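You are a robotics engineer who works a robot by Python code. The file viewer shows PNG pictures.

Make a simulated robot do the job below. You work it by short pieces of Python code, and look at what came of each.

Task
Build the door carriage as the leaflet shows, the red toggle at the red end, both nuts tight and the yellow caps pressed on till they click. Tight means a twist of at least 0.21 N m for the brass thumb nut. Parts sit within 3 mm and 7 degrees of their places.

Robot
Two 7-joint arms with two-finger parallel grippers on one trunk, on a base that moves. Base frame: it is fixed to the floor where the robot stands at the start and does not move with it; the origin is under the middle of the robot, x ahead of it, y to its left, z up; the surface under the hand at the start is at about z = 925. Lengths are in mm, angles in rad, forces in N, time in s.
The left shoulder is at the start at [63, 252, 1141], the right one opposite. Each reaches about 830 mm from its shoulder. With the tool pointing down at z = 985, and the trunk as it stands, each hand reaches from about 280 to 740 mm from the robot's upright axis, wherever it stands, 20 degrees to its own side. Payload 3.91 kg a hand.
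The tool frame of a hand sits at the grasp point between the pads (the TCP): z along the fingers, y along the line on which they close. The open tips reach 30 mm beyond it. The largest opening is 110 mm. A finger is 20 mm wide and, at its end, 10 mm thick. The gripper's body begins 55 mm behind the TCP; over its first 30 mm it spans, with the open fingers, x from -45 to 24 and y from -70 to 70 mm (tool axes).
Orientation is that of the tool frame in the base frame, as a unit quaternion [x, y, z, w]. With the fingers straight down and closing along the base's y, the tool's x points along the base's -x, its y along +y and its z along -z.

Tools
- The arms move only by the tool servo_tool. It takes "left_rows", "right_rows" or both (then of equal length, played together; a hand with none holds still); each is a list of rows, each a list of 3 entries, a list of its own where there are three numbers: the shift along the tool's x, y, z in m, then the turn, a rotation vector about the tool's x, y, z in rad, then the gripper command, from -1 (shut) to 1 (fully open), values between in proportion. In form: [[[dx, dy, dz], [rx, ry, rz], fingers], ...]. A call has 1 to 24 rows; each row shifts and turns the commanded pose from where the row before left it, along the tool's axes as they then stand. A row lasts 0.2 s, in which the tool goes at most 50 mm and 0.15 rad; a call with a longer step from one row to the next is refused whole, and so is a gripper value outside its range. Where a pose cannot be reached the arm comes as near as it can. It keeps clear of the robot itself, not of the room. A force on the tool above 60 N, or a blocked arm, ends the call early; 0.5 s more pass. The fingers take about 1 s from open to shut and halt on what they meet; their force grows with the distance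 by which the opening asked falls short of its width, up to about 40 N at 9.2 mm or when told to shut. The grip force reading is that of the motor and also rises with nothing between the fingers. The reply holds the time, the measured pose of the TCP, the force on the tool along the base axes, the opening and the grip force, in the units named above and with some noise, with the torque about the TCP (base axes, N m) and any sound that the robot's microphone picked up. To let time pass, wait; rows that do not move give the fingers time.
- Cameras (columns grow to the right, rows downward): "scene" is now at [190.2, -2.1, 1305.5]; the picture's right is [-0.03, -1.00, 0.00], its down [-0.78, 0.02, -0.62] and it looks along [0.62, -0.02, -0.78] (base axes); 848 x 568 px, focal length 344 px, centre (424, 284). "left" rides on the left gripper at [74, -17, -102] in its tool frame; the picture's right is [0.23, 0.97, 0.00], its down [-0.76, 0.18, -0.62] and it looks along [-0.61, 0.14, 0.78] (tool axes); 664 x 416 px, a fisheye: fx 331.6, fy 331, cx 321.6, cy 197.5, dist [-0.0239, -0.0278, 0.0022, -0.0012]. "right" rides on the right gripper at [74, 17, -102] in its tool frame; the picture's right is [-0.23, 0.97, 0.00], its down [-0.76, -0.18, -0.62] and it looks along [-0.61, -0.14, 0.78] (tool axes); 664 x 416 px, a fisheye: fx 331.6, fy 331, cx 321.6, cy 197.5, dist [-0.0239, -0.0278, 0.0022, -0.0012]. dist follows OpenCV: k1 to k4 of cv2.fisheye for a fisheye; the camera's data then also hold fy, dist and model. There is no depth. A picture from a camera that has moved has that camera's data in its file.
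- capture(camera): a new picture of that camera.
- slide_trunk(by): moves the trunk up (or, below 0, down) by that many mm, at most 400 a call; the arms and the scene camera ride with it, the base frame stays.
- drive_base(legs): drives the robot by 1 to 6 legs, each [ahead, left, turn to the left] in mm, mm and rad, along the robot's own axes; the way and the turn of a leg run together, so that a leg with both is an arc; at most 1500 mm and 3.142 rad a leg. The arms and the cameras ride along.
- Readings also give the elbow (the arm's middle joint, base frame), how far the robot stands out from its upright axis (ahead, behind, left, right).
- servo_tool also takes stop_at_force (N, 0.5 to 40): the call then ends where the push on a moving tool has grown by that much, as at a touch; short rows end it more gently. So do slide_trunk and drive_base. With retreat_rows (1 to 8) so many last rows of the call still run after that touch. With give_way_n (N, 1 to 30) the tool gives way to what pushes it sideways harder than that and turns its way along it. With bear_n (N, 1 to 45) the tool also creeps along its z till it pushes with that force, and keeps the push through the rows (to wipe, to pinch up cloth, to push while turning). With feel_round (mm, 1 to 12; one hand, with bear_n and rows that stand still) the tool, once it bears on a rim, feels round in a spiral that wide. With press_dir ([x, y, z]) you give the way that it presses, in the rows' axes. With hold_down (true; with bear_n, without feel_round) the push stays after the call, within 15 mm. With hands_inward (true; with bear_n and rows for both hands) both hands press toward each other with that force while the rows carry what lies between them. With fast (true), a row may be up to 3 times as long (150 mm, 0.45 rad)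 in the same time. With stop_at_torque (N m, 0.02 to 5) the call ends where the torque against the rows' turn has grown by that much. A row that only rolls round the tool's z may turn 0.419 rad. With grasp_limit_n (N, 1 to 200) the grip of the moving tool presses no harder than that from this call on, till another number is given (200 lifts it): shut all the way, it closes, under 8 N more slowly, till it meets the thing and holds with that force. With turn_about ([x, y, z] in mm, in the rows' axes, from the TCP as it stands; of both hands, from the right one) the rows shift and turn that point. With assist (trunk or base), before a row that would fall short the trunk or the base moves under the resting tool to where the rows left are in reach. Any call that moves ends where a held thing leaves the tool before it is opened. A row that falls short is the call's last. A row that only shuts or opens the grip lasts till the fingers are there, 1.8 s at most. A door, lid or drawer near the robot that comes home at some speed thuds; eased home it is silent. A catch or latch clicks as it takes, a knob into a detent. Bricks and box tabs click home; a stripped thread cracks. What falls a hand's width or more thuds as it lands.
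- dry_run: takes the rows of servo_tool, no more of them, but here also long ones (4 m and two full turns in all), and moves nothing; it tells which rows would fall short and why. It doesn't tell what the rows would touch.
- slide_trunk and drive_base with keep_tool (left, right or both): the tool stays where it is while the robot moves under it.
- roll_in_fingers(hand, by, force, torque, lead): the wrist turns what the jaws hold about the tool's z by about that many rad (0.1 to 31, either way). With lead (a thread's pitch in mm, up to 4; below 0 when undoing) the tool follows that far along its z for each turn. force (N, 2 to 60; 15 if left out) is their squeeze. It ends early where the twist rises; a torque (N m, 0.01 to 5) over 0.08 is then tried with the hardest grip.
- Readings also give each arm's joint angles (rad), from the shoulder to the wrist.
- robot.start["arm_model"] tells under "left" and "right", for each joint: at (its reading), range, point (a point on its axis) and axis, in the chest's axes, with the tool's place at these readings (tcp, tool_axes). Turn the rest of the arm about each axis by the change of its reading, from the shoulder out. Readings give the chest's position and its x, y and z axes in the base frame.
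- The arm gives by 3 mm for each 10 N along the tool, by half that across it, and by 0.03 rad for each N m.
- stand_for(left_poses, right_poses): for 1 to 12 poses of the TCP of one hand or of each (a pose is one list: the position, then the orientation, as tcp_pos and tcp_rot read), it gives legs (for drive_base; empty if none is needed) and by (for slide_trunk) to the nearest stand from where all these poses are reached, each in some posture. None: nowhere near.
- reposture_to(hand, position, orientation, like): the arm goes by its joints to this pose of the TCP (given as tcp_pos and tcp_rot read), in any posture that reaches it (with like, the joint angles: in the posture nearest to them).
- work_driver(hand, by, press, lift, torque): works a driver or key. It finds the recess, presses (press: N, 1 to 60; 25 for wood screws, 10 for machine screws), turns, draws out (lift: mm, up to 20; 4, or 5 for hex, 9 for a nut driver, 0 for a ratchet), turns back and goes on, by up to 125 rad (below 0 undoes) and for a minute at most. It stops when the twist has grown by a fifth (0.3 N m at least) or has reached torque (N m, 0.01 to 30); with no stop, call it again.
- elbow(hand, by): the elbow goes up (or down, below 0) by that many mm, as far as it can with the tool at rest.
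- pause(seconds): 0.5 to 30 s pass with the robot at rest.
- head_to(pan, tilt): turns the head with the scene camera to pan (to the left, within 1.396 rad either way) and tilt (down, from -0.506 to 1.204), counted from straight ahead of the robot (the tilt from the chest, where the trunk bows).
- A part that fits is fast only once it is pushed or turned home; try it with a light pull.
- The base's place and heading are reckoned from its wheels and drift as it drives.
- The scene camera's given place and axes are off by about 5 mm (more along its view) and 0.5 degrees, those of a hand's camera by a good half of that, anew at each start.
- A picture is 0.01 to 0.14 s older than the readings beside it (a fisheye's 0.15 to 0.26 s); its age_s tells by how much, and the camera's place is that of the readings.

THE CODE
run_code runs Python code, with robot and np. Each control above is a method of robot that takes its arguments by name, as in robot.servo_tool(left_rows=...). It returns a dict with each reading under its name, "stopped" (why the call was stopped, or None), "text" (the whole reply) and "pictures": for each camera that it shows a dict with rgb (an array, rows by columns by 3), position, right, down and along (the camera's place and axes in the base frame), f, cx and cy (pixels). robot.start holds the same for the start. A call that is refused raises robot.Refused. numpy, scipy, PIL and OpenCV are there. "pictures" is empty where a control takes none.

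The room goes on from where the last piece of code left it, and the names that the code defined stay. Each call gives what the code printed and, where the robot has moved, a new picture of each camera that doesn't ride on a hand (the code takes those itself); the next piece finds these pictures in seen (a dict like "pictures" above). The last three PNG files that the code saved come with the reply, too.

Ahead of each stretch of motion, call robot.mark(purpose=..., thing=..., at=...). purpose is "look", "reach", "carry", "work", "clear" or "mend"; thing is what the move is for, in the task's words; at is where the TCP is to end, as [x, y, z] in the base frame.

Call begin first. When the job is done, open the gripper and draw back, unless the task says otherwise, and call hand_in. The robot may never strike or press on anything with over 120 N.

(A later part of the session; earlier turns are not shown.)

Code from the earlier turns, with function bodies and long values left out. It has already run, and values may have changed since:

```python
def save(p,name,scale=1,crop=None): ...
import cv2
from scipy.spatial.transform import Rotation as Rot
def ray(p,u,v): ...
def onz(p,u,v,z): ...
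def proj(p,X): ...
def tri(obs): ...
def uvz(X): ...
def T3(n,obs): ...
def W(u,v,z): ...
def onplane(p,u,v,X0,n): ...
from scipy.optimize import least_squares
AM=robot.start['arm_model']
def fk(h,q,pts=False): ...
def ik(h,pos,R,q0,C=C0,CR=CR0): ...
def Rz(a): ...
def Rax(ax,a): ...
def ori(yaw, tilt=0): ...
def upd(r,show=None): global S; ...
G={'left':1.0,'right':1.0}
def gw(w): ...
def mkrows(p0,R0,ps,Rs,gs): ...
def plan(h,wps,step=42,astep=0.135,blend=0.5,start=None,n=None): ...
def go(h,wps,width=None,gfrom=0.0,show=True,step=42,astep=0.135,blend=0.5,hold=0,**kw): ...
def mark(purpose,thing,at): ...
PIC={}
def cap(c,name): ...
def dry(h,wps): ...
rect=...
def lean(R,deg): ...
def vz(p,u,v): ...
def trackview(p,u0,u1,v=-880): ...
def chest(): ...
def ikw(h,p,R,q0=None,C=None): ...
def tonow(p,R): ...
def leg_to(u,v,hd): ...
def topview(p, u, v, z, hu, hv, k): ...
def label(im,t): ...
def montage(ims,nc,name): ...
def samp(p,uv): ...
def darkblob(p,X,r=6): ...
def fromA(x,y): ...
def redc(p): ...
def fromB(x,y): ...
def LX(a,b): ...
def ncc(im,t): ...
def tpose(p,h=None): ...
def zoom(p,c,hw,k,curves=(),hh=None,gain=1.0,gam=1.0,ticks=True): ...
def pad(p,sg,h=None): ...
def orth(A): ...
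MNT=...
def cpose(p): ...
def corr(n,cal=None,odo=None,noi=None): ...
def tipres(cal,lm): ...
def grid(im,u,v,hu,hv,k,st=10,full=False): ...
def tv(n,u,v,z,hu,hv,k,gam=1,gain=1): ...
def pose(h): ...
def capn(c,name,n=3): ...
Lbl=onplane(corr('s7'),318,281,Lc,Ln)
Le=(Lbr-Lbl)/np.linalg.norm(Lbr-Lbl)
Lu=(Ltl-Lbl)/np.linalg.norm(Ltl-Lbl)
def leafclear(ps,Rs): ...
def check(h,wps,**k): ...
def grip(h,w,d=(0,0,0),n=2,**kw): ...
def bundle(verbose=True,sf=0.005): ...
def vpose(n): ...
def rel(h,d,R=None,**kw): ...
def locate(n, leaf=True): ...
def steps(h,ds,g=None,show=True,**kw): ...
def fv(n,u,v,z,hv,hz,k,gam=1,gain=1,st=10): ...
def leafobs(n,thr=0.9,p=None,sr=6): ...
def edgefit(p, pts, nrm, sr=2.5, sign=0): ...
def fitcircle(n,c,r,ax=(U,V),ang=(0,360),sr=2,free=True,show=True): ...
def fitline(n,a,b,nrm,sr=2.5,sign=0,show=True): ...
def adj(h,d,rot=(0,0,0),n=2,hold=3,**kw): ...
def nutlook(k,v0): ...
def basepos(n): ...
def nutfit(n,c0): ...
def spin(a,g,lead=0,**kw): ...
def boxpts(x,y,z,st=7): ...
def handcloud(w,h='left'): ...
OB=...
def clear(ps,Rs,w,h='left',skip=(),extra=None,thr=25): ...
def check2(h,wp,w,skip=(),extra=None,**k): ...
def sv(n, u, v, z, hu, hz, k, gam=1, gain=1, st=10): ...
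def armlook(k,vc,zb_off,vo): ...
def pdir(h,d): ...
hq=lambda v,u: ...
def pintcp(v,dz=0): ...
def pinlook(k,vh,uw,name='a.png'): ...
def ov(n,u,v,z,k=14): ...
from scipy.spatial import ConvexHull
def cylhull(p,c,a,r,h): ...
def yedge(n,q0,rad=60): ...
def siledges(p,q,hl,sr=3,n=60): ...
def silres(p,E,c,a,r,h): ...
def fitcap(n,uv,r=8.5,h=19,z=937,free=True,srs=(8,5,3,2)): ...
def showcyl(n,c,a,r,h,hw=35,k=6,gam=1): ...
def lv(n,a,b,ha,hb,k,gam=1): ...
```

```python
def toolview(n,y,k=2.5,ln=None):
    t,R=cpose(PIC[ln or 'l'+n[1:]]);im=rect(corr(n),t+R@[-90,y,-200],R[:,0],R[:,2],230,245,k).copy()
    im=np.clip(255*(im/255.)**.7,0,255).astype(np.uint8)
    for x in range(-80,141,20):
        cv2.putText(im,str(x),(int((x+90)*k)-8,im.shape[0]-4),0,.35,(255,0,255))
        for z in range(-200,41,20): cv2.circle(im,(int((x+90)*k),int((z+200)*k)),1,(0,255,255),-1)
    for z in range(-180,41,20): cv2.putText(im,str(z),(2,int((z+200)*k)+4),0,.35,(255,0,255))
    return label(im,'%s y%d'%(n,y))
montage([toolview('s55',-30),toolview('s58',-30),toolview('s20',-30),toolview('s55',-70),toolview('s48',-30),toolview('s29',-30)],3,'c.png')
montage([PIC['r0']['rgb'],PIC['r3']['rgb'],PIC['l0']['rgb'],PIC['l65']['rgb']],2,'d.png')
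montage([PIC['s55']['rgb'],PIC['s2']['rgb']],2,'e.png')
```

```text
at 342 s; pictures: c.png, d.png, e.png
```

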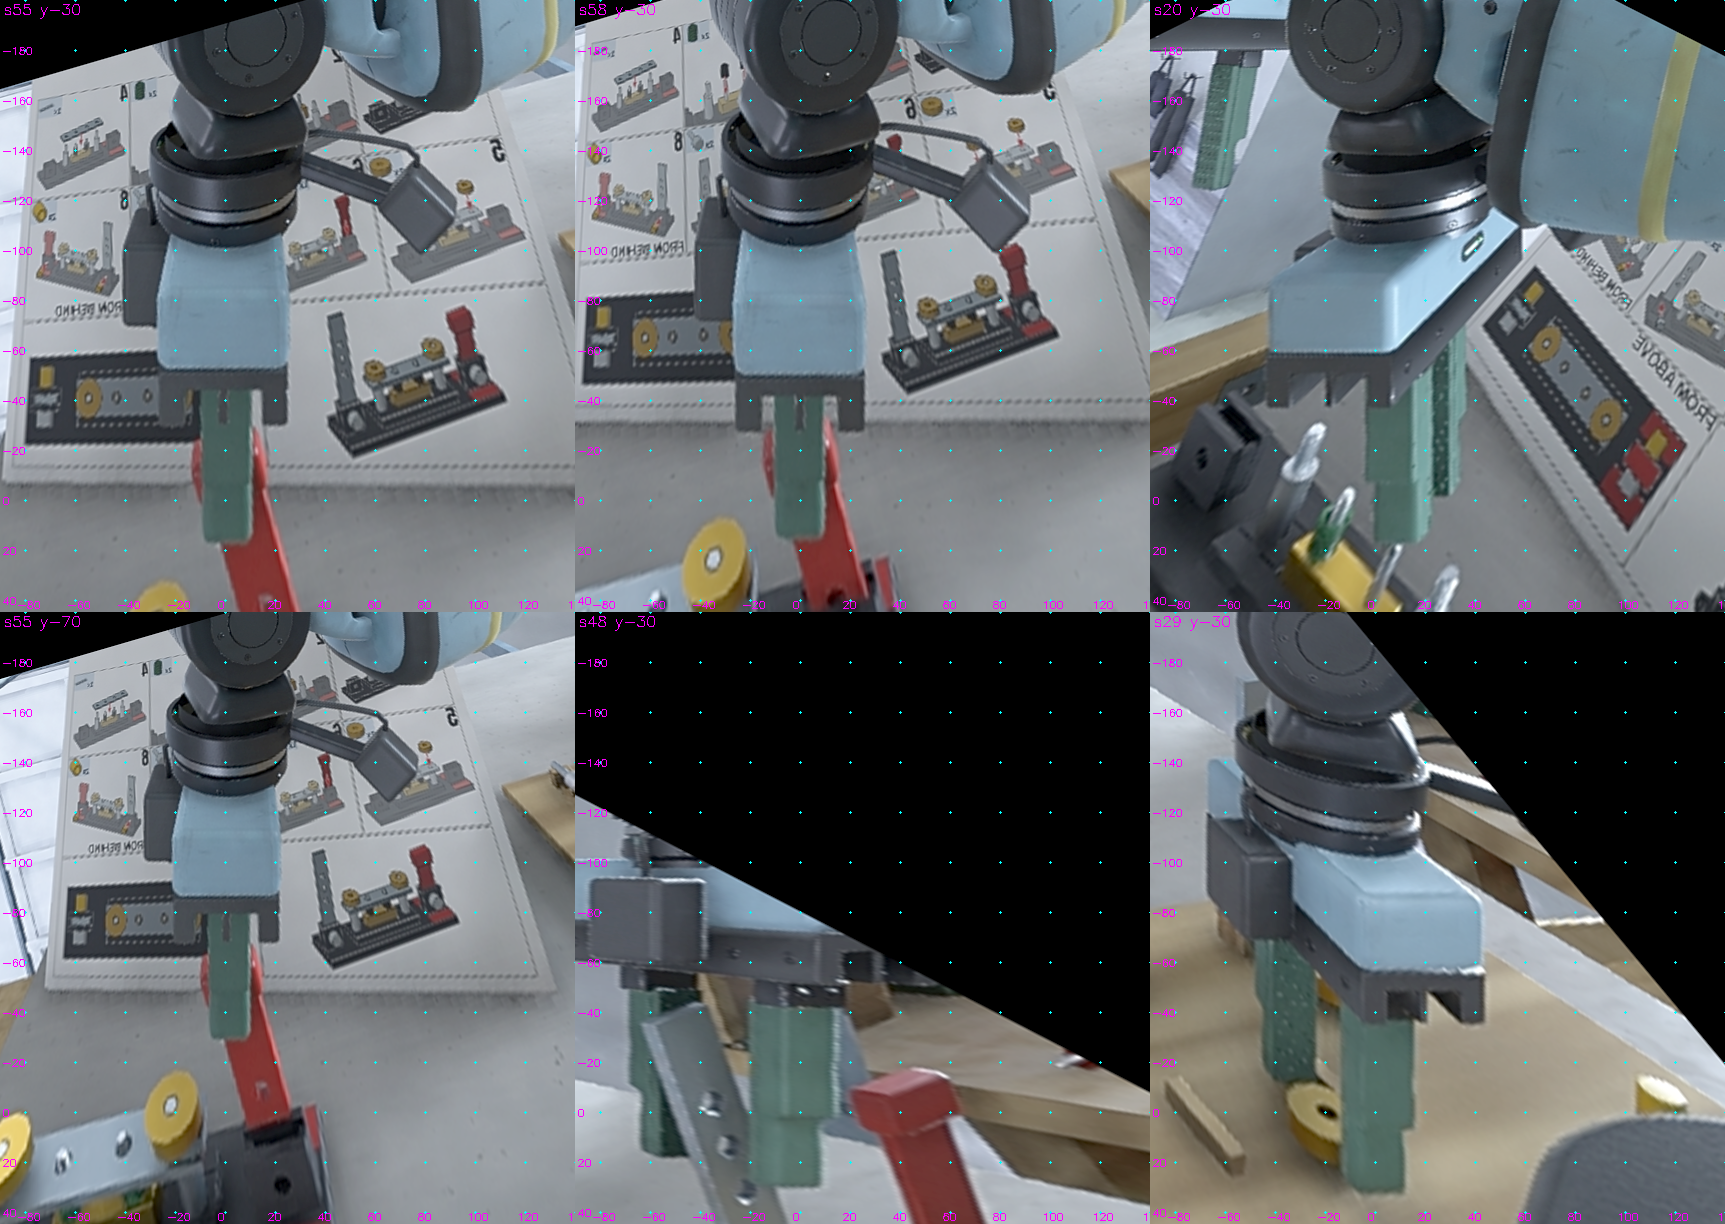

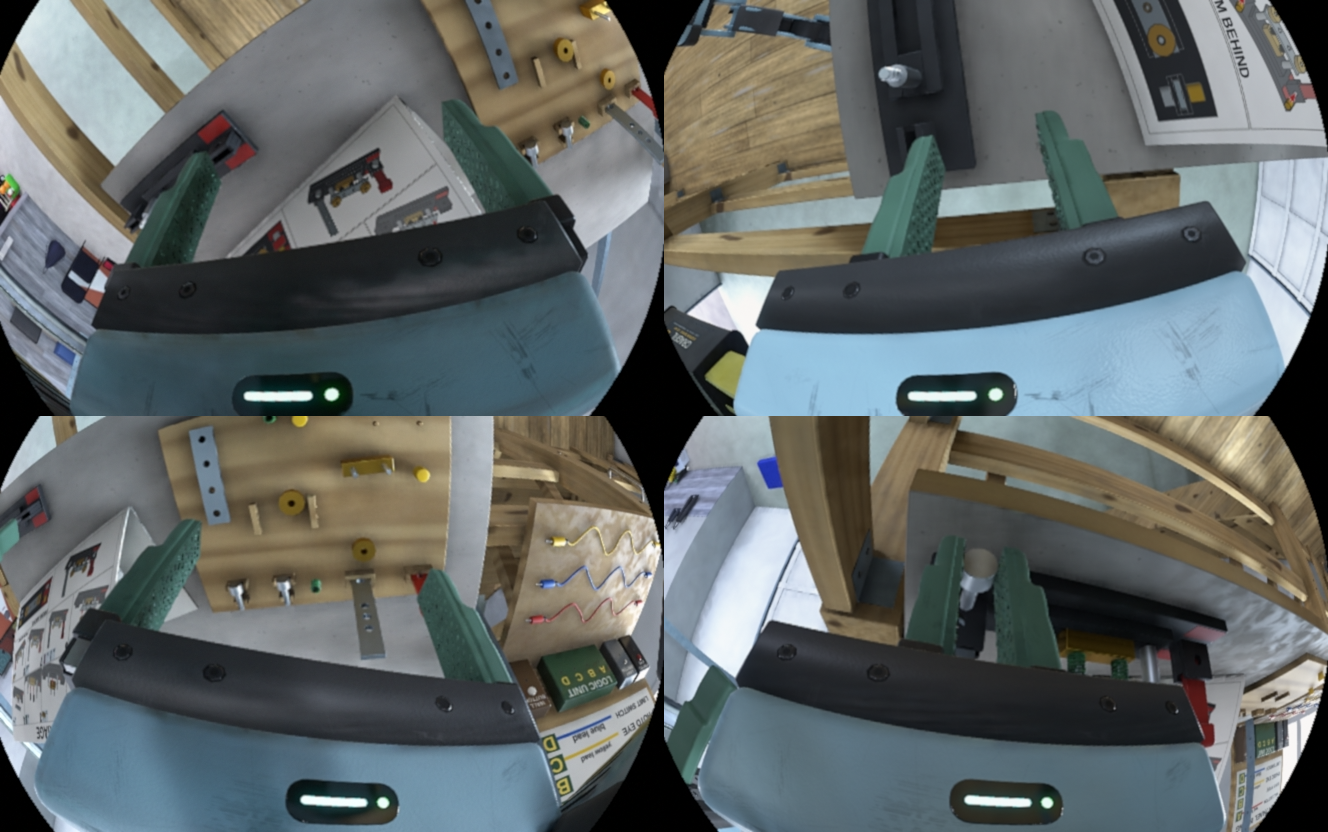

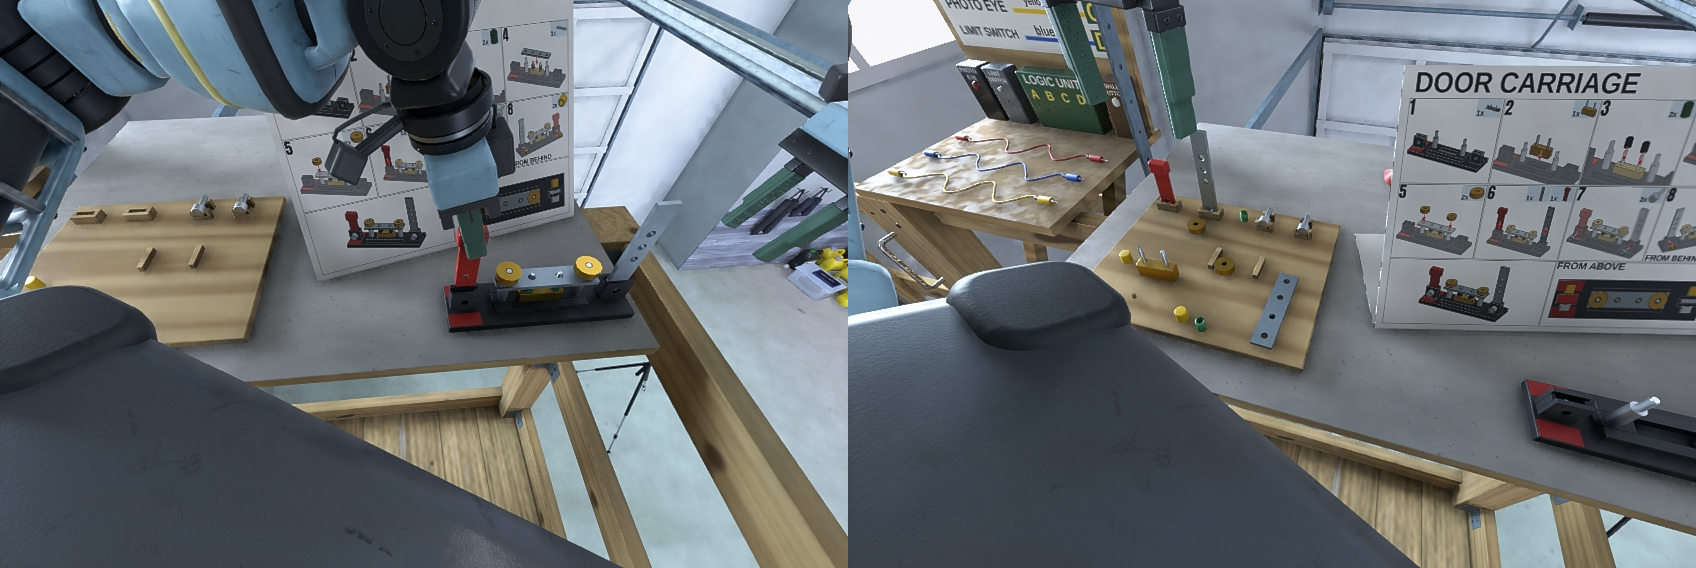

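```python
def handcloud(w,h='left'):
    C={}
    C['finger']=np.vstack([boxpts((-10,10),(s*w/2,s*(w/2+t_)),z,5) for s in(-1,1) for t_,z in((10,(5,30)),(15,(-55,5)))])
    C['body']=np.vstack([boxpts((-24,24),(-70,70),(-90,-55)),boxpts((-24,24),(-45,45),(-105,-90))])
    C['box']=boxpts((-45,-20),(-22,22),(-100,-58))
    o,A=MNT[h];C['cam']=o+boxpts((-16,16),(-11,11),(-22,1))@A.T
    C['wrist']=np.array([[r*np.cos(a),r*np.sin(a),z] for a in np.arange(20)*np.pi/10 for r,z in((34,-105),(34,-135),(52,-155),(58,-185),(52,-215),(30,-232))])
    return C
ims=[]
for n in('s55','s71','s70','s75'):
    t,R=cpose(PIC['l'+n[1:]]);C=handcloud(20);pc=corr(n);q=proj(pc,[t+R@[30,0,-90]])[0]
    ims.append(zoom(pc,q,110,3.5,curves=[([t+R@x],(255,0,0)) for k in('cam','box') for x in C[k][ConvexHull(C[k]).vertices]],gam=.7))
montage(ims,2,'c.png')
ZT=935.
CAP={1:(379,29),2:(455,157)}
def capoff(b,hc,d):
    b=np.radians(b);f=np.array([np.cos(b),0,np.sin(b)]);up=np.array([np.sin(b),0,-np.cos(b)])
    return np.array([-10,0,30.])-d*f-hc*up,up
def pickpose(c,psi,b,hc,d=2.5):
    R=ori(psi-180,-b);return W(*CAP[c],ZT)-R@capoff(b,hc,d)[0],R
def placepose(v,u,b,hc,ln,d=2.5,up=0):
    R=lean(ori(-180,90-b-up),ln);return W(u,v,952.4)-R@capoff(b,hc,d)[0],R
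q0=np.array([2.2,0.6,-1.5,1.9,1.5,-1.3,-1.2])
for c in(1,2):
    for psi in range(-90,151,20):
        p,R=pickpose(c,psi,70,6);q,er,e,w=ikw('left',p,R,q0);print(c,psi,q.round(2),er,e,w)
for v,b in((-412.5,70),(-608.5,66)):
    for ln in(-20,-10,0,10,20):
        p,R=placepose(v,398,b,6,ln);q,er,e,w=ikw('left',p,R,q0);print(v,ln,q.round(2),er,e,w);clear([p],[R],16,thr=40)
```

```text
1 -90 [ 1.5   2.17 -1.77  1.9  -0.07  1.23 -2.21] 0.0 [ 139.  238. 1219.] [ 379.  230. 1025.]
1 -70 [ 1.53  2.34 -1.88  2.09  0.09  0.94 -2.25] 0.0 [  83.  231. 1234.] [ 310.  218. 1025.]
1 -50 [ 1.62  2.52 -1.99  2.29  0.25  0.62 -2.33] 0.0 [  22.  218. 1231.] [ 250.  183. 1025.]
1 -30 [ 1.52  2.55 -2.08  2.47  0.99  0.47 -2.98] 10.2 [  22.  209. 1257.] [ 213.  139. 1024.]
1 -10 [ 1.62  2.51 -2.28  2.49 -1.65 -0.61 -0.36] 46.9 [  18.  218. 1224.] [191. 116. 990.]
1 10 [ 1.59  2.07 -2.55  2.49 -1.3  -1.38 -0.7 ] 85.3 [ 146.  244. 1181.] [182.  63. 934.]
1 30 [ 1.69  1.63 -2.55  2.49 -0.76 -1.99 -0.75] 106.7 [ 276.  211. 1120.] [228. -12. 912.]
1 50 [ 2.35  1.55 -2.55  2.49  0.34 -1.99 -0.74] 114.6 [ 312.  191. 1125.] [344. -88. 995.]
1 70 [-0.51  2.55  0.17  2.49  1.46 -1.78  0.26] 23.9 [ 430.  -45. 1275.] [ 336. -172. 1009.]
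1 90 [ 2.47  0.92 -2.55  2.37  1.67 -1.99  0.32] 57.7 [ 429.   38. 1210.] [ 375. -205. 1027.]
1 110 [ 2.47  1.01 -2.55  2.17  1.81 -1.99  0.35] 52.2 [ 419.   65. 1199.] [ 441. -183. 1018.]
1 130 [ 2.47  1.11 -2.55  1.99  1.96 -1.99  0.4 ] 50.5 [ 406.   91. 1189.] [ 499. -145. 1014.]
1 150 [ 2.48  1.21 -2.55  1.84  2.12 -1.99  0.49] 49.1 [ 388.  119. 1177.] [ 543.  -91. 1012.]
2 -90 [ 1.56  1.91 -1.81  1.18 -0.04  1.69 -2.21] 0.0 [ 214.  234. 1173.] [ 455.  358. 1025.]
2 -70 [ 1.42  2.09 -1.83  1.46  0.22  1.35 -2.25] 0.0 [ 169.  236. 1215.] [ 386.  346. 1025.]
2 -50 [ 1.62  2.3  -1.91  1.74  0.24  0.96 -2.16] 0.0 [  91.  238. 1212.] [ 326.  311. 1025.]
2 -30 [ 1.72  2.47 -1.95  2.01  0.38  0.53 -2.21] 0.0 [  31.  227. 1204.] [ 281.  257. 1025.]
2 -10 [ 1.03  2.34 -1.85  2.26 -1.41 -0.87 -0.07] 0.0 [ 146.  199. 1314.] [ 257.  192. 1026.]
2 10 [ 1.88  2.54 -2.04  2.46 -0.39 -0.6  -1.29] 0.0 [   2.  222. 1167.] [ 257.  122. 1026.]
2 30 [ 2.06  2.37 -2.15  2.49 -0.24 -1.14 -1.37] 20.5 [  53.  238. 1119.] [ 290.   72. 1013.]
2 50 [ 1.78  1.95 -1.93  2.49  0.07 -1.81 -1.02] 13.3 [ 195.  240. 1156.] [ 339.    4. 1018.]
2 70 [ 0.57  1.86 -0.77  2.4   0.63 -1.99 -0.53] 0.0 [ 295.  192. 1218.] [ 386.  -32. 1026.]
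2 90 [ 0.04  1.95 -0.24  2.18  1.08 -1.99 -0.31] 0.0 [ 341.  151. 1236.] [ 455.  -44. 1026.]
2 110 [-0.16  2.   -0.05  1.92  1.41 -1.99 -0.24] 0.0 [ 364.  128. 1237.] [ 524.  -32. 1026.]
2 130 [ 2.4   1.26 -2.55  1.47  1.5  -1.99 -0.25] 80.4 [ 380.  130. 1160.] [609.  11. 992.]
2 150 [ 2.36  1.25 -2.55  1.27  1.73 -1.99 -0.16] 81.5 [ 383.  127. 1157.] [637.  59. 996.]
-412.5 -20 [ 2.04  0.33 -1.59  1.36  1.94 -1.9  -1.48] 0.0 [ 449. -175. 1145.] [ 488. -481. 1141.]
  clearances {'cam-leaflet': (4.8, 0.0), 'finger-base': (6.3, 0.0), 'finger-table': (11.5, 0.0), 'finger-clevL': (21.0, 0.0), 'finger-toggle': (22.0, 0.0), 'finger-stack': (23.0, 0.0), 'box-toggle': (25.7, 0.0), 'body-stack': (30.9, 0.0), 'box-stack': (35.3, 0.0), 'body-toggle': (38.6, 0.0)}
-412.5 -10 [ 2.04  0.43 -1.55  1.49  1.93 -1.76 -1.51] 0.0 [ 457. -140. 1144.] [ 488. -447. 1150.]
  clearances {'cam-leaflet': (3.0, 0.0), 'finger-base': (9.2, 0.0), 'finger-table': (14.1, 0.0), 'finger-clevL': (21.0, 0.0), 'finger-toggle': (22.0, 0.0), 'finger-stack': (22.2, 0.0), 'box-toggle': (25.1, 0.0), 'body-stack': (37.8, 0.0), 'body-toggle': (38.4, 0.0)}
-412.5 0 [ 2.01  0.54 -1.52  1.61  1.91 -1.61 -1.55] 0.0 [ 460. -105. 1139.] [ 488. -412. 1153.]
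  clearances {'cam-leaflet': (-0.3, 0.0), 'finger-base': (11.8, 0.0), 'finger-table': (17.1, 0.0), 'finger-clevL': (21.0, 0.0), 'finger-stack': (21.6, 0.0), 'finger-toggle': (22.0, 0.0), 'box-toggle': (26.0, 0.0), 'body-toggle': (38.7, 0.0)}
-412.5 10 [ 1.98  0.64 -1.48  1.72  1.89 -1.47 -1.6 ] 0.0 [ 460.  -71. 1130.] [ 488. -378. 1150.]
  clearances {'cam-leaflet': (-7.3, 0.0), 'finger-base': (9.2, 0.0), 'finger-table': (14.1, 0.0), 'finger-clevL': (21.0, 0.0), 'finger-stack': (21.5, 0.0), 'finger-toggle': (22.0, 0.0), 'box-toggle': (25.1, 0.0), 'body-toggle': (38.4, 0.0), 'body-leaflet': (38.6, 0.0)}
-412.5 20 [ 1.93  0.74 -1.44  1.81  1.88 -1.32 -1.67] 0.0 [ 456.  -38. 1118.] [ 488. -344. 1141.]
  clearances {'cam-leaflet': (-15.8, 0.0), 'finger-base': (6.3, 0.0), 'finger-table': (11.5, 0.0), 'finger-clevL': (21.0, 0.0), 'finger-stack': (21.8, 0.0), 'finger-toggle': (22.0, 0.0), 'box-toggle': (25.7, 0.0), 'body-leaflet': (29.5, 0.0), 'wrist-leaflet': (32.1, 0.0), 'body-toggle': (38.6, 0.0)}
-608.5 -20 [ 2.04 -0.38 -1.56  0.24  1.81 -1.92 -1.89] 41.9 [ 315. -363. 1144.] [ 476. -627. 1146.]
  clearances {'finger-base': (6.0, 0.0), 'finger-table': (10.3, 0.0), 'finger-clevR': (20.0, 0.0), 'finger-stack': (21.8, 0.0), 'finger-arm': (26.0, 0.0), 'box-arm': (29.8, 0.0), 'cam-leaflet': (35.4, 0.0)}
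-608.5 -10 [ 2.03 -0.38 -1.44  0.19  1.74 -1.86 -1.98] 20.6 [ 315. -363. 1145.] [ 488. -619. 1148.]
  clearances {'finger-base': (8.5, 0.0), 'finger-table': (12.8, 0.0), 'finger-clevR': (20.0, 0.0), 'finger-stack': (21.5, 0.0), 'finger-arm': (26.0, 0.0), 'box-arm': (29.8, 0.0), 'cam-leaflet': (33.0, 0.0)}
-608.5 0 [ 2.01 -0.34 -1.36  0.23  1.73 -1.8  -2.03] 0.1 [ 328. -354. 1143.] [ 502. -608. 1147.]
  clearances {'finger-base': (11.1, 0.0), 'finger-table': (15.8, 0.0), 'finger-clevR': (20.0, 0.0), 'finger-stack': (21.6, 0.0), 'finger-arm': (26.0, 0.0), 'box-arm': (29.8, 0.0), 'cam-leaflet': (30.1, 0.0)}
-608.5 10 [ 1.96 -0.05 -1.37  0.77  1.82 -1.6  -1.85] 0.0 [ 394. -286. 1123.] [ 502. -575. 1144.]
  clearances {'finger-base': (8.5, 0.0), 'finger-table': (12.8, 0.0), 'finger-clevR': (20.0, 0.0), 'finger-stack': (22.2, 0.0), 'cam-leaflet': (23.6, 0.0), 'finger-arm': (26.0, 0.0), 'box-arm': (29.8, 0.0)}
-608.5 20 [ 1.91  0.09 -1.35  1.    1.84 -1.43 -1.83] 0.0 [ 419. -246. 1108.] [ 502. -542. 1135.]
  clearances {'finger-base': (6.0, 0.0), 'finger-table': (10.3, 0.0), 'cam-leaflet': (15.8, 0.0), 'finger-clevR': (20.0, 0.0), 'finger-stack': (23.2, 0.0), 'finger-arm': (26.0, 0.0), 'box-arm': (29.8, 0.0), 'body-stack': (36.4, 0.0), 'box-stack': (37.9, 0.0)}
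at 342 s; pictures: c.png
```

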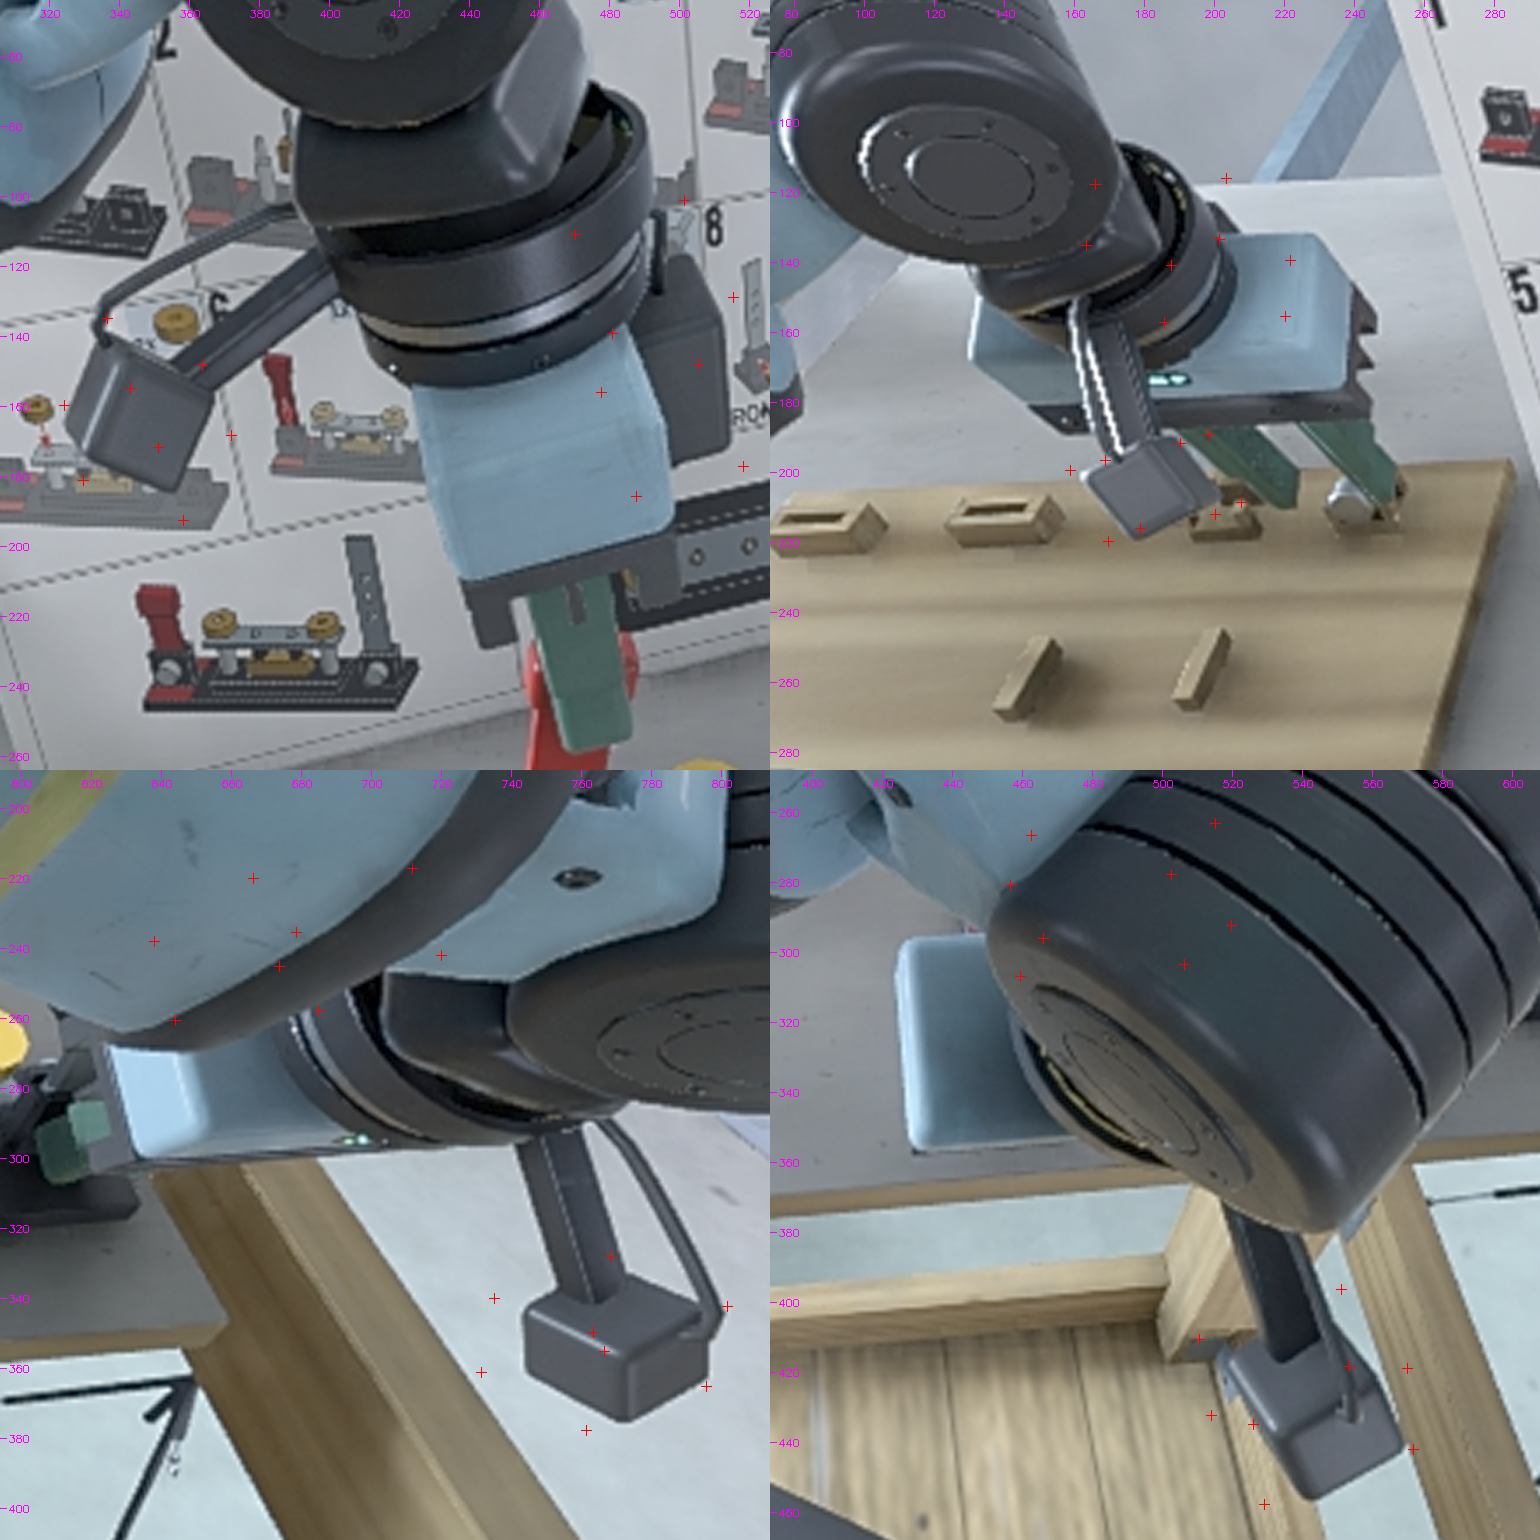

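```python
_hc=handcloud
def handcloud(w,h='left'):
    C=_hc(w,h);o,A=MNT[h];C['cam']=o+boxpts((-12.5,12.5),(-12.5,12.5),(-22,0))@A.T;return C
OB['cap1']=((371,387),(21,37),(935,951));OB['cap2']=((447,463),(149,165),(935,951));OB['tray']=((345,622),(-137,192),(900,935))
OB['pinL']=((353.6,396),(-421.5,-403.5),(943.4,961.4));OB['pinR']=((354.3,396.7),(-617.5,-599.5),(943.4,961.4))
montage([tv('s2',450,200,925,330,330,1.2),tv('s1',450,200,925,330,330,1.2),tv('l0',450,200,925,330,330,1.2),tv('l0',480,30,935,165,165,2.4)],2,'c.png')
p,R=pose('left')
for psi in(-40,-20,0):
    pp,Rp=pickpose(2,psi,64,3)
    wp=[(p+W(-38,0,6),R),(W(300,-370,1030),ori(-15,12)),(W(350,-275,1035),ori(-50,0)),(W(440,-100,1035),ori(-110,0)),(W(450,80,1030),ori(psi-160,-15)),(pp-30*Rp[:,2]+W(0,0,8),Rp),(pp,Rp)]
    print(psi);check2('left',wp,36,skip=('pinL',))
```

```text
-40
  clearances {'finger-clevL': (1.1, 0.0), 'finger-toggle': (2.8, 0.0), 'finger-tray': (3.0, 37.0), 'finger-stack': (4.6, 0.0), 'finger-cap2': (6.6, 36.5), 'finger-base': (9.3, 0.0), 'finger-table': (12.0, 37.0), 'box-tray': (12.4, 37.0), 'box-table': (19.1, 37.0), 'box-toggle': (21.2, 0.0), 'body-toggle': (24.5, 0.0)}
  37 rows left hand would fall short: row 20, 21, 22, 23, 24 (row 20: joint 7 at its end (1 is at the shoulder); short by 29.0 mm and 0.227 rad; another posture of the arm reaches the last pose; with assist the robot looks for a place from which the rows are in reach)
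-20
  clearances {'finger-clevL': (1.1, 0.0), 'finger-toggle': (2.8, 0.0), 'finger-tray': (3.0, 35.0), 'finger-stack': (4.6, 0.0), 'finger-cap2': (7.6, 34.8), 'finger-base': (9.3, 0.0), 'box-tray': (10.1, 35.0), 'finger-table': (12.0, 35.0), 'box-table': (19.1, 35.0), 'box-toggle': (21.2, 0.0), 'body-toggle': (24.5, 0.0)}
  35 rows left hand would fall short: row 21, 22, 23, 24 (row 21: joint 2, 7 at its end (1 is at the shoulder); short by 13.0 mm and 0.105 rad; another posture of the arm reaches the last pose; with assist the robot looks for a place from which the rows are in reach)
0
  clearances {'finger-clevL': (1.1, 0.0), 'finger-toggle': (2.8, 0.0), 'finger-tray': (3.0, 32.0), 'finger-stack': (4.6, 0.0), 'finger-cap2': (9.1, 30.8), 'finger-base': (9.3, 0.0), 'box-tray': (10.1, 32.0), 'finger-table': (12.0, 32.0), 'box-table': (19.1, 32.0), 'box-toggle': (21.2, 0.0), 'body-toggle': (24.5, 0.0)}
  32 rows left hand would fall short: row 22, 23 (row 22: joint 2, 4 at its end (1 is at the shoulder); short by 16.0 mm and 0.14 rad; another posture of the arm reaches the last pose; with assist the robot looks for a place from which the rows are in reach)
at 342 s; pictures: scene, c.png
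```

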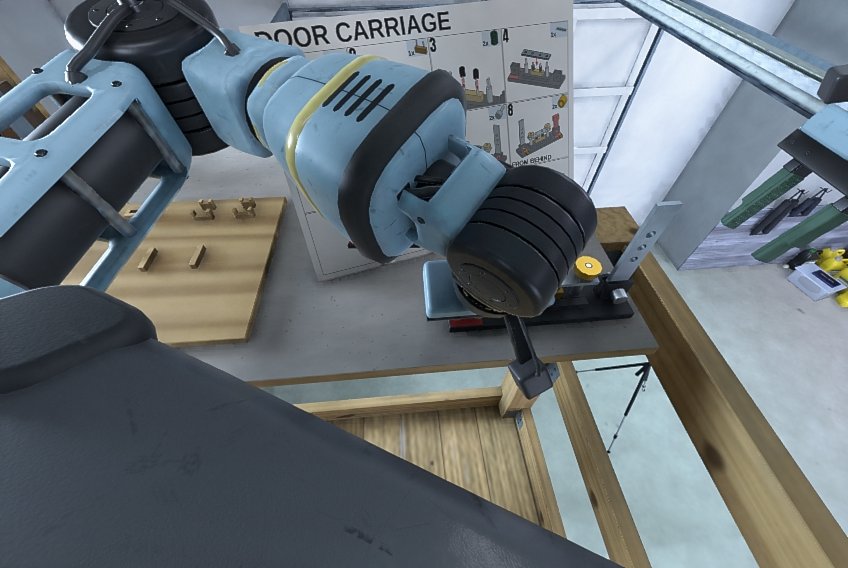

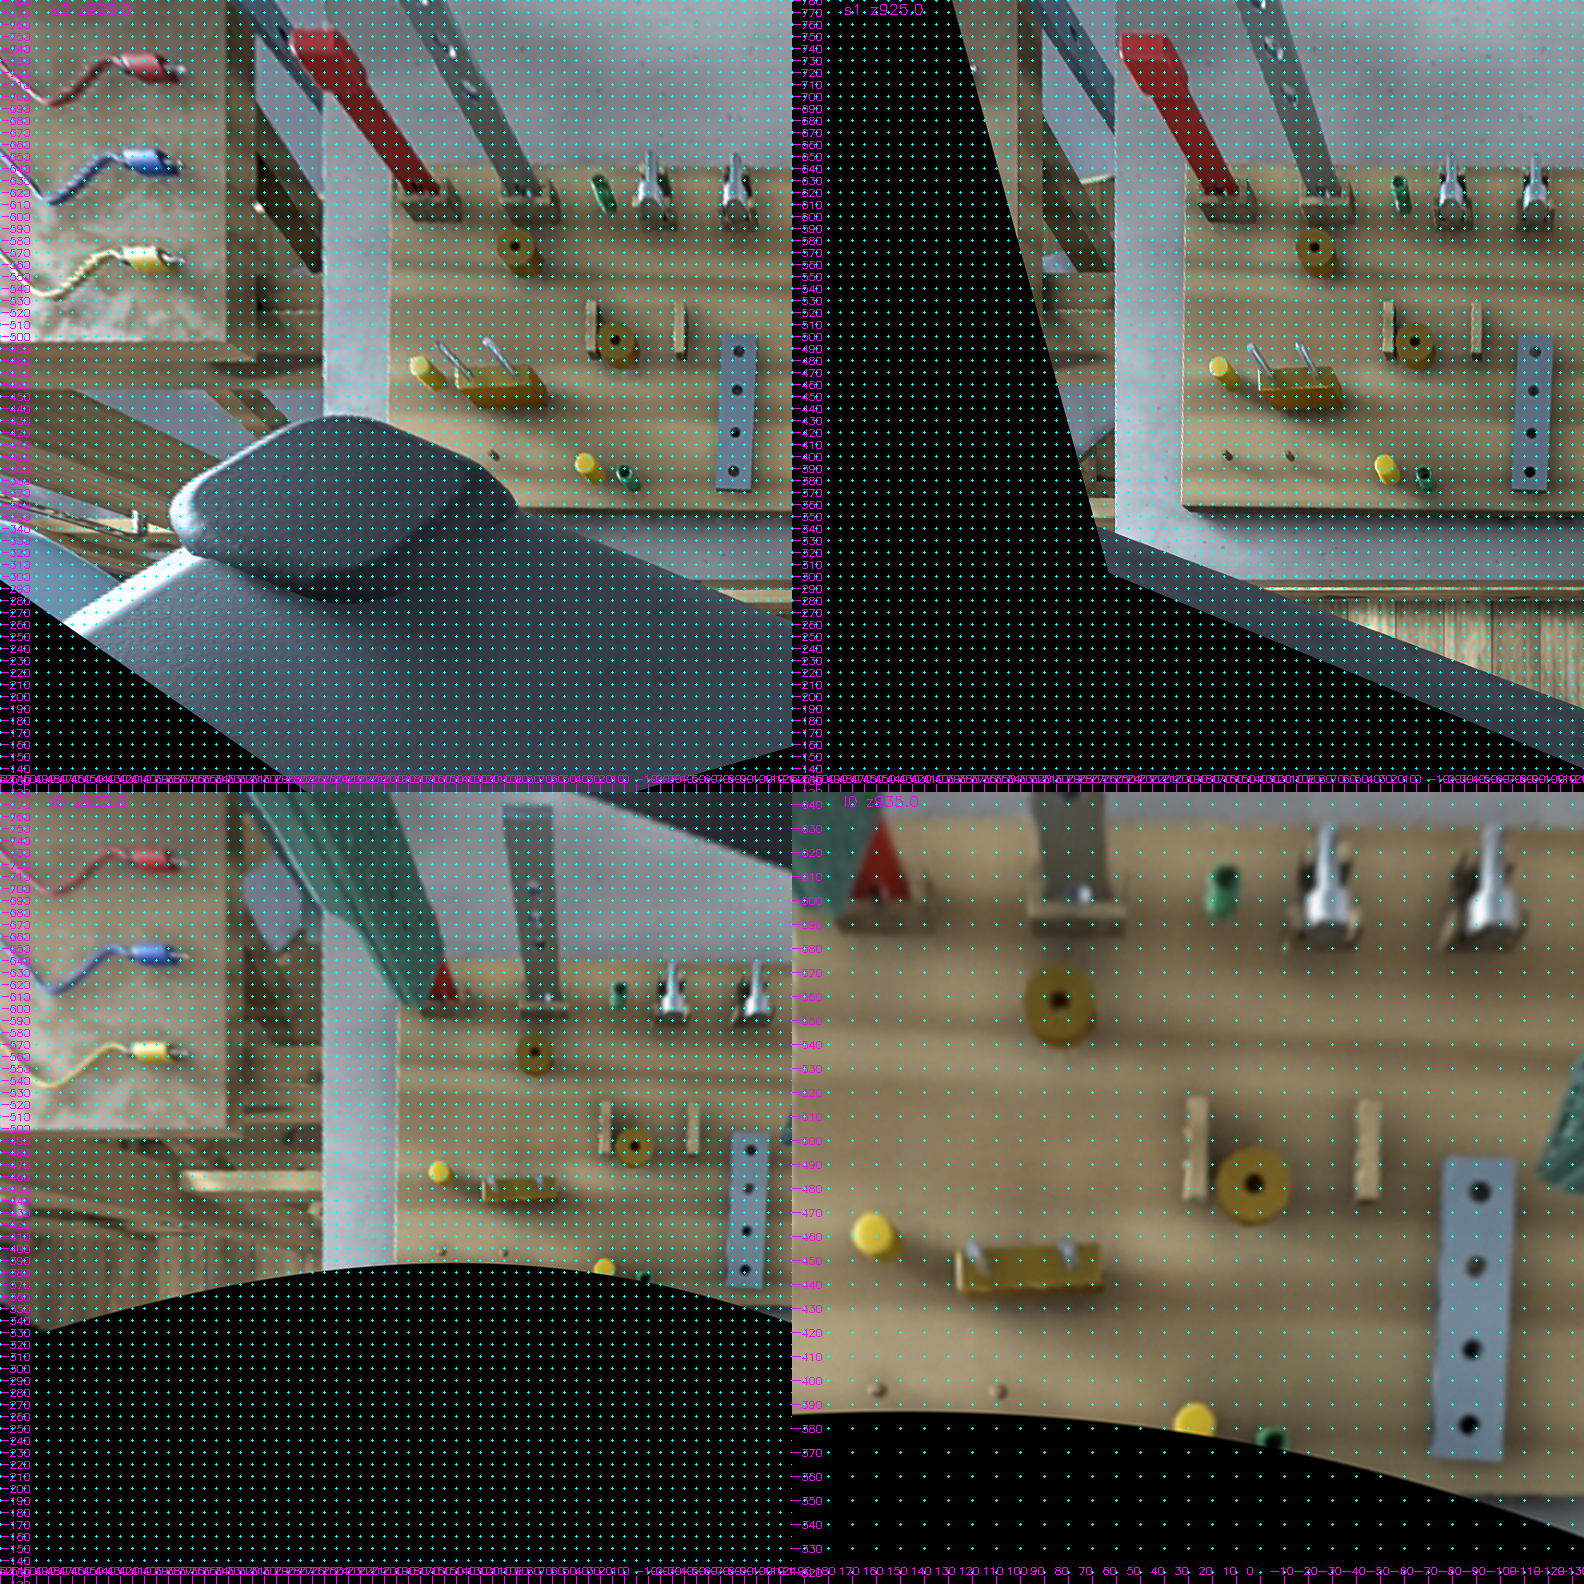

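```python
OB['peg1']=((390,398),(153,161),(935,942));OB['peg2']=((390,398),(102,110),(935,942));OB['rests']=((473,516),(-50,30),(935,946))
def iksw(h,p,R,q0,j3,C=None):
    C,CR=C or chest();pc=CR.T@(p-C);Rc=CR.T@R;rg=np.array(AM[h]['range']);q0=np.array(q0,float)
    def f(q):
        p_,Rq=fk(h,q);return np.r_[(p_-pc),200*Rot.from_matrix(Rq@Rc.T).as_rotvec(),200*(q[2]-j3),0.05*(q-q0)]
    r=least_squares(f,q0,max_nfev=60);q=r.x;ps=fk(h,q,True)[2]
    return q,np.linalg.norm(r.fun[:7]),np.minimum(q-rg[:,0],rg[:,1]-q).min(),uvz(C+CR@ps[3]).round()
for c,b,psis in((1,72,(-40,-55,-70,-90)),(2,64,(-30,-15,0,80))):
    for psi in psis:
        p,R=pickpose(c,psi,b,4);q=np.array([1.8,2.0,-2.2,2.0,-1.5,-0.8,0.0])
        for j3 in(-2.2,-1.9,-1.6,-1.3,-1.0,-0.6):
            q,er,m,e=iksw('left',p,R,q,j3)
            print(c,psi,q.round(2),'er %.1f margin %.2f'%(er,m),e)
```

```text
1 -40 [ 1.76  2.61 -2.15  2.38 -2.73 -0.48  0.6 ] er 15.2 margin -0.04 [ -16.  210. 1199.]
1 -40 [ 0.9   2.3  -1.9   2.38 -1.94 -1.02 -0.07] er 0.0 margin 0.13 [ 171.  193. 1319.]
1 -40 [ 0.25  2.22 -1.6   2.39 -1.76 -1.45 -0.2 ] er 0.0 margin 0.13 [ 294.  143. 1316.]
1 -40 [-0.38  2.27 -1.3   2.39 -1.63 -1.87 -0.26] er 0.0 margin 0.13 [ 389.   80. 1264.]
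1 -40 [-1.38  2.62 -1.03  2.38 -1.22 -2.74 -0.11] er 7.4 margin -0.74 [ 446.  -46. 1053.]
1 -40 [-1.39  2.53 -0.8   2.37 -1.24 -2.72 -0.3 ] er 60.8 margin -0.71 [ 441.  -22. 1050.]
1 -55 [ 1.87  2.54 -2.11  2.21 -3.15 -0.72  0.98] er 26.1 margin -0.29 [   0.  221. 1168.]
1 -55 [ 1.17  2.33 -1.9   2.23 -2.43 -0.91  0.33] er 0.0 margin 0.24 [ 127.  211. 1294.]
1 -55 [ 0.39  2.23 -1.6   2.23 -2.04 -1.34 -0.04] er 0.0 margin 0.29 [ 272.  154. 1322.]
1 -55 [-0.35  2.29 -1.3   2.23 -1.83 -1.81 -0.21] er 0.0 margin 0.20 [ 386.   78. 1273.]
1 -55 [-1.26  2.55 -1.06  2.22 -1.55 -2.58 -0.35] er 17.8 margin -0.58 [ 451.  -29. 1087.]
1 -55 [-1.3   2.47 -0.86  2.18 -1.54 -2.56 -0.45] er 74.4 margin -0.56 [ 444.   -4. 1077.]
1 -70 [ 2.09  2.47 -2.08  2.04 -3.47 -1.03  1.25] er 32.7 margin -0.60 [  24.  230. 1112.]
1 -70 [ 2.76  2.73 -1.9   2.07 -4.1  -1.47  1.93] er 0.0 margin -1.23 [ 18. 156. 939.]
1 -70 [ 3.62  2.89 -1.6   2.07 -4.47 -2.29  2.31] er 0.0 margin -1.60 [189.   8. 827.]
1 -70 [ 4.43  2.79 -1.3   2.07 -4.37 -3.12  2.88] er 0.0 margin -1.50 [386. -66. 931.]
1 -70 [ 5.24  2.48 -1.09  2.05  1.35 -3.95  9.03] er 23.9 margin -6.03 [ 451.   -8. 1145.]
1 -70 [ 5.18  2.39 -0.9   1.98  1.36 -3.97  9.  ] er 82.7 margin -6.00 [ 443.   19. 1126.]
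1 -90 [ 2.51  2.37 -2.09  1.83 -3.77 -1.51  1.52] er 28.6 margin -0.91 [  82.  224. 1026.]
1 -90 [ 1.81  2.21 -1.9   1.88 -3.37 -1.28  1.1 ] er 0.0 margin -0.51 [ 112.  246. 1170.]
1 -90 [ 1.02  2.12 -1.6   1.88 -2.91 -1.28  0.61] er 0.0 margin -0.05 [ 200.  214. 1267.]
1 -90 [ 0.28  2.18 -1.3   1.88 -2.54 -1.46  0.21] er 0.0 margin 0.33 [ 299.  150. 1303.]
1 -90 [-0.63  2.38 -1.08  1.85 -2.15 -1.94 -0.24] er 19.7 margin 0.06 [ 425.   32. 1233.]
1 -90 [-0.65  2.25 -0.88  1.7  -2.22 -1.92 -0.13] er 78.9 margin 0.08 [ 416.   66. 1210.]
2 -30 [ 1.79  2.47 -2.03  2.01 -2.77 -0.5   0.87] er 46.6 margin 0.10 [  27.  229. 1186.]
2 -30 [ 1.82  2.5  -1.89  2.03 -3.25 -0.46  1.4 ] er 1.8 margin -0.39 [  16.  226. 1184.]
2 -30 [ 0.35  2.27 -1.6   2.03 -1.69 -1.27  0.25] er 0.0 margin 0.29 [ 276.  143. 1333.]
2 -30 [-0.78  2.38 -1.3   2.03 -1.2  -2.08  0.35] er 0.0 margin -0.07 [ 433.   31. 1206.]
2 -30 [-1.35  2.48 -1.14  2.01 -0.66 -2.48  0.66] er 38.0 margin -0.47 [ 442.   -1. 1072.]
2 -30 [-1.36  2.4  -0.95  1.97 -0.64 -2.49  0.53] er 96.6 margin -0.48 [ 435.   20. 1068.]
2 -15 [ 1.85  2.55 -2.05  2.2  -2.06 -0.2   0.22] er 41.6 margin 0.01 [  -2.  220. 1175.]
2 -15 [ 1.62  2.51 -1.9   2.21 -2.02 -0.22  0.33] er 0.0 margin 0.06 [  27.  219. 1233.]
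2 -15 [ 0.39  2.32 -1.6   2.21 -1.4  -1.18  0.13] er 0.0 margin 0.25 [ 265.  139. 1345.]
2 -15 [-0.62  2.42 -1.3   2.21 -1.07 -1.91  0.38] er 0.0 margin 0.10 [ 424.   27. 1243.]
2 -15 [-1.29  2.56 -1.12  2.21 -0.48 -2.36  0.81] er 33.3 margin -0.36 [ 451.  -30. 1082.]
2 -15 [-1.3   2.49 -0.92  2.19 -0.39 -2.39  0.67] er 90.1 margin -0.39 [ 446.  -12. 1078.]
2 0 [ 2.03  2.62 -2.08  2.38 -0.24 -0.33 -1.6 ] er 34.9 margin -0.06 [ -24.  211. 1127.]
2 0 [ 1.57  2.49 -1.9   2.37 -0.69 -0.4  -0.86] er 0.0 margin 0.07 [  36.  218. 1243.]
2 0 [ 0.57  2.34 -1.6   2.37 -1.05 -1.05 -0.08] er 0.0 margin 0.14 [ 230.  152. 1351.]
2 0 [-0.33  2.43 -1.3   2.37 -0.92 -1.64  0.31] er 0.0 margin 0.14 [ 391.   41. 1301.]
2 0 [-1.11  2.63 -1.09  2.38 -0.41 -2.14  0.82] er 27.0 margin -0.13 [ 459.  -57. 1129.]
2 0 [-1.11  2.56 -0.87  2.38 -0.24 -2.19  0.68] er 80.9 margin -0.18 [ 457.  -39. 1123.]
2 80 [ 2.34  1.77 -2.2   2.3   0.53 -2.23 -0.87] er 0.0 margin -0.22 [ 255.  220. 1112.]
2 80 [ 2.    1.74 -1.9   2.3   0.61 -2.19 -0.79] er 0.0 margin -0.18 [ 262.  218. 1133.]
2 80 [ 1.66  1.73 -1.6   2.3   0.66 -2.15 -0.73] er 0.0 margin -0.14 [ 268.  216. 1149.]
2 80 [ 1.33  1.74 -1.3   2.3   0.71 -2.11 -0.68] er 0.0 margin -0.11 [ 274.  212. 1164.]
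2 80 [ 0.99  1.76 -1.    2.3   0.76 -2.07 -0.62] er 0.0 margin -0.06 [ 281.  206. 1183.]
2 80 [ 0.48  1.89 -0.6   2.3   0.89 -1.93 -0.48] er 0.0 margin 0.08 [ 301.  184. 1231.]
at 342 s; pictures: none, as the robot has not moved
```

```python
def dryp(h,wp,n=24,**k):
    p0,R0,ps,Rs=plan(h,wp,**k);ix=np.unique(np.linspace(0,len(ps)-1,min(n,len(ps))).round().astype(int))
    t=robot.dry_run(**{h+'_rows':mkrows(p0,R0,ps[ix],Rs[ix],[G[h]]*24)})['text'];return len(ps),t
def po(psi,b): return ori(psi-180,-b)
p,R=pose('left');st=(p,R)
head=[(p+W(-38,0,6),R),(W(300,-370,1030),ori(-15,12)),(W(350,-275,1035),ori(-50,0)),(W(440,-100,1035),ori(-105,0))]
for psi in(-30,-15,0,10,75,90):
  pp,Rp=pickpose(2,psi,64,3)
  for (m,pm,bm) in(((470,110,1020),35,30),((470,130,1010),20,45),((455,100,1020),70,30)):
    wp=head+[(W(*m),po(pm,bm)),(pp+W(0,0,30),Rp),(pp,Rp)]
    print(2,psi,m,pm,bm,dryp('left',wp,start=st)[1][:170])
for psi in(-45,-55,-70):
  pp,Rp=pickpose(1,psi,72,4)
  for (m,pm,bm) in(((470,40,1020),10,30),((480,60,1010),0,45),((430,20,1020),-30,20)):
    wp=head+[(W(*m),po(pm,bm)),(pp+W(0,0,30),Rp),(pp,Rp)]
    print(1,psi,m,pm,bm,dryp('left',wp,start=st)[1][:170])
```

```text
2 -30 (470, 110, 1020) 35 30 every row is in reach
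2 -30 (470, 130, 1010) 20 45 every row is in reach
2 -30 (455, 100, 1020) 70 30 every row is in reach
2 -15 (470, 110, 1020) 35 30 every row is in reach
2 -15 (470, 130, 1010) 20 45 every row is in reach
2 -15 (455, 100, 1020) 70 30 left hand would fall short: row 19 (row 19: joint 4 at its end (1 is at the shoulder); short by 9.0 mm and 0.209 rad; another posture of the arm reaches the last pose; wi
2 0 (470, 110, 1020) 35 30 every row is in reach
2 0 (470, 130, 1010) 20 45 every row is in reach
2 0 (455, 100, 1020) 70 30 left hand would fall short: row 19, 20, 21, 22, 23, 24 (row 19: joint 4 at its end (1 is at the shoulder); short by 6.0 mm and 0.14 rad; another posture of the arm reache
2 10 (470, 110, 1020) 35 30 every row is in reach
2 10 (470, 130, 1010) 20 45 every row is in reach
2 10 (455, 100, 1020) 70 30 left hand would fall short: row 20, 21, 22, 23, 24 (row 20: joint 4 at its end (1 is at the shoulder); short by 15.0 mm and 0.279 rad; another posture of the arm reaches 
2 75 (470, 110, 1020) 35 30 every row is in reach
2 75 (470, 130, 1010) 20 45 every row is in reach
2 75 (455, 100, 1020) 70 30 every row is in reach
2 90 (470, 110, 1020) 35 30 every row is in reach
2 90 (470, 130, 1010) 20 45 every row is in reach
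2 90 (455, 100, 1020) 70 30 every row is in reach
1 -45 (470, 40, 1020) 10 30 left hand would fall short: row 18, 19, 20, 21, 22, 23, 24 (row 18: joint 4 at its end (1 is at the shoulder); short by 5.0 mm and 0.052 rad; another posture of the arm r
1 -45 (480, 60, 1010) 0 45 left hand would fall short: row 20 (row 20: joint 4 at its end (1 is at the shoulder); short by 27.0 mm and 0.209 rad; another posture of the arm reaches the last pose; w
1 -45 (430, 20, 1020) -30 20 left hand would fall short: row 20, 21, 22, 23, 24 (row 20: joint 7 at its end (1 is at the shoulder); short by 5.0 mm and 0.052 rad; another posture of the arm reaches t
1 -55 (470, 40, 1020) 10 30 left hand would fall short: row 18, 19, 20 (row 18: joint 4 at its end (1 is at the shoulder); short by 10.0 mm and 0.105 rad; another posture of the arm reaches the last
1 -55 (480, 60, 1010) 0 45 every row is in reach
1 -55 (430, 20, 1020) -30 20 left hand would fall short: row 20, 21, 22, 23, 24 (row 20: joint 7 at its end (1 is at the shoulder); short by 10.0 mm and 0.14 rad; another posture of the arm reaches t
1 -70 (470, 40, 1020) 10 30 left hand would fall short: row 19, 20, 21, 22, 23, 24 (row 19: joint 7 at its end (1 is at the shoulder); short by 5.0 mm and 0.07 rad; another posture of the arm reache
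1 -70 (480, 60, 1010) 0 45 every row is in reach
1 -70 (430, 20, 1020) -30 20 left hand would fall short: row 19, 20, 21, 22, 23, 24 (row 19: joint 7 at its end (1 is at the shoulder); short by 10.0 mm and 0.14 rad; another posture of the arm reach
at 342 s; pictures: scene
```

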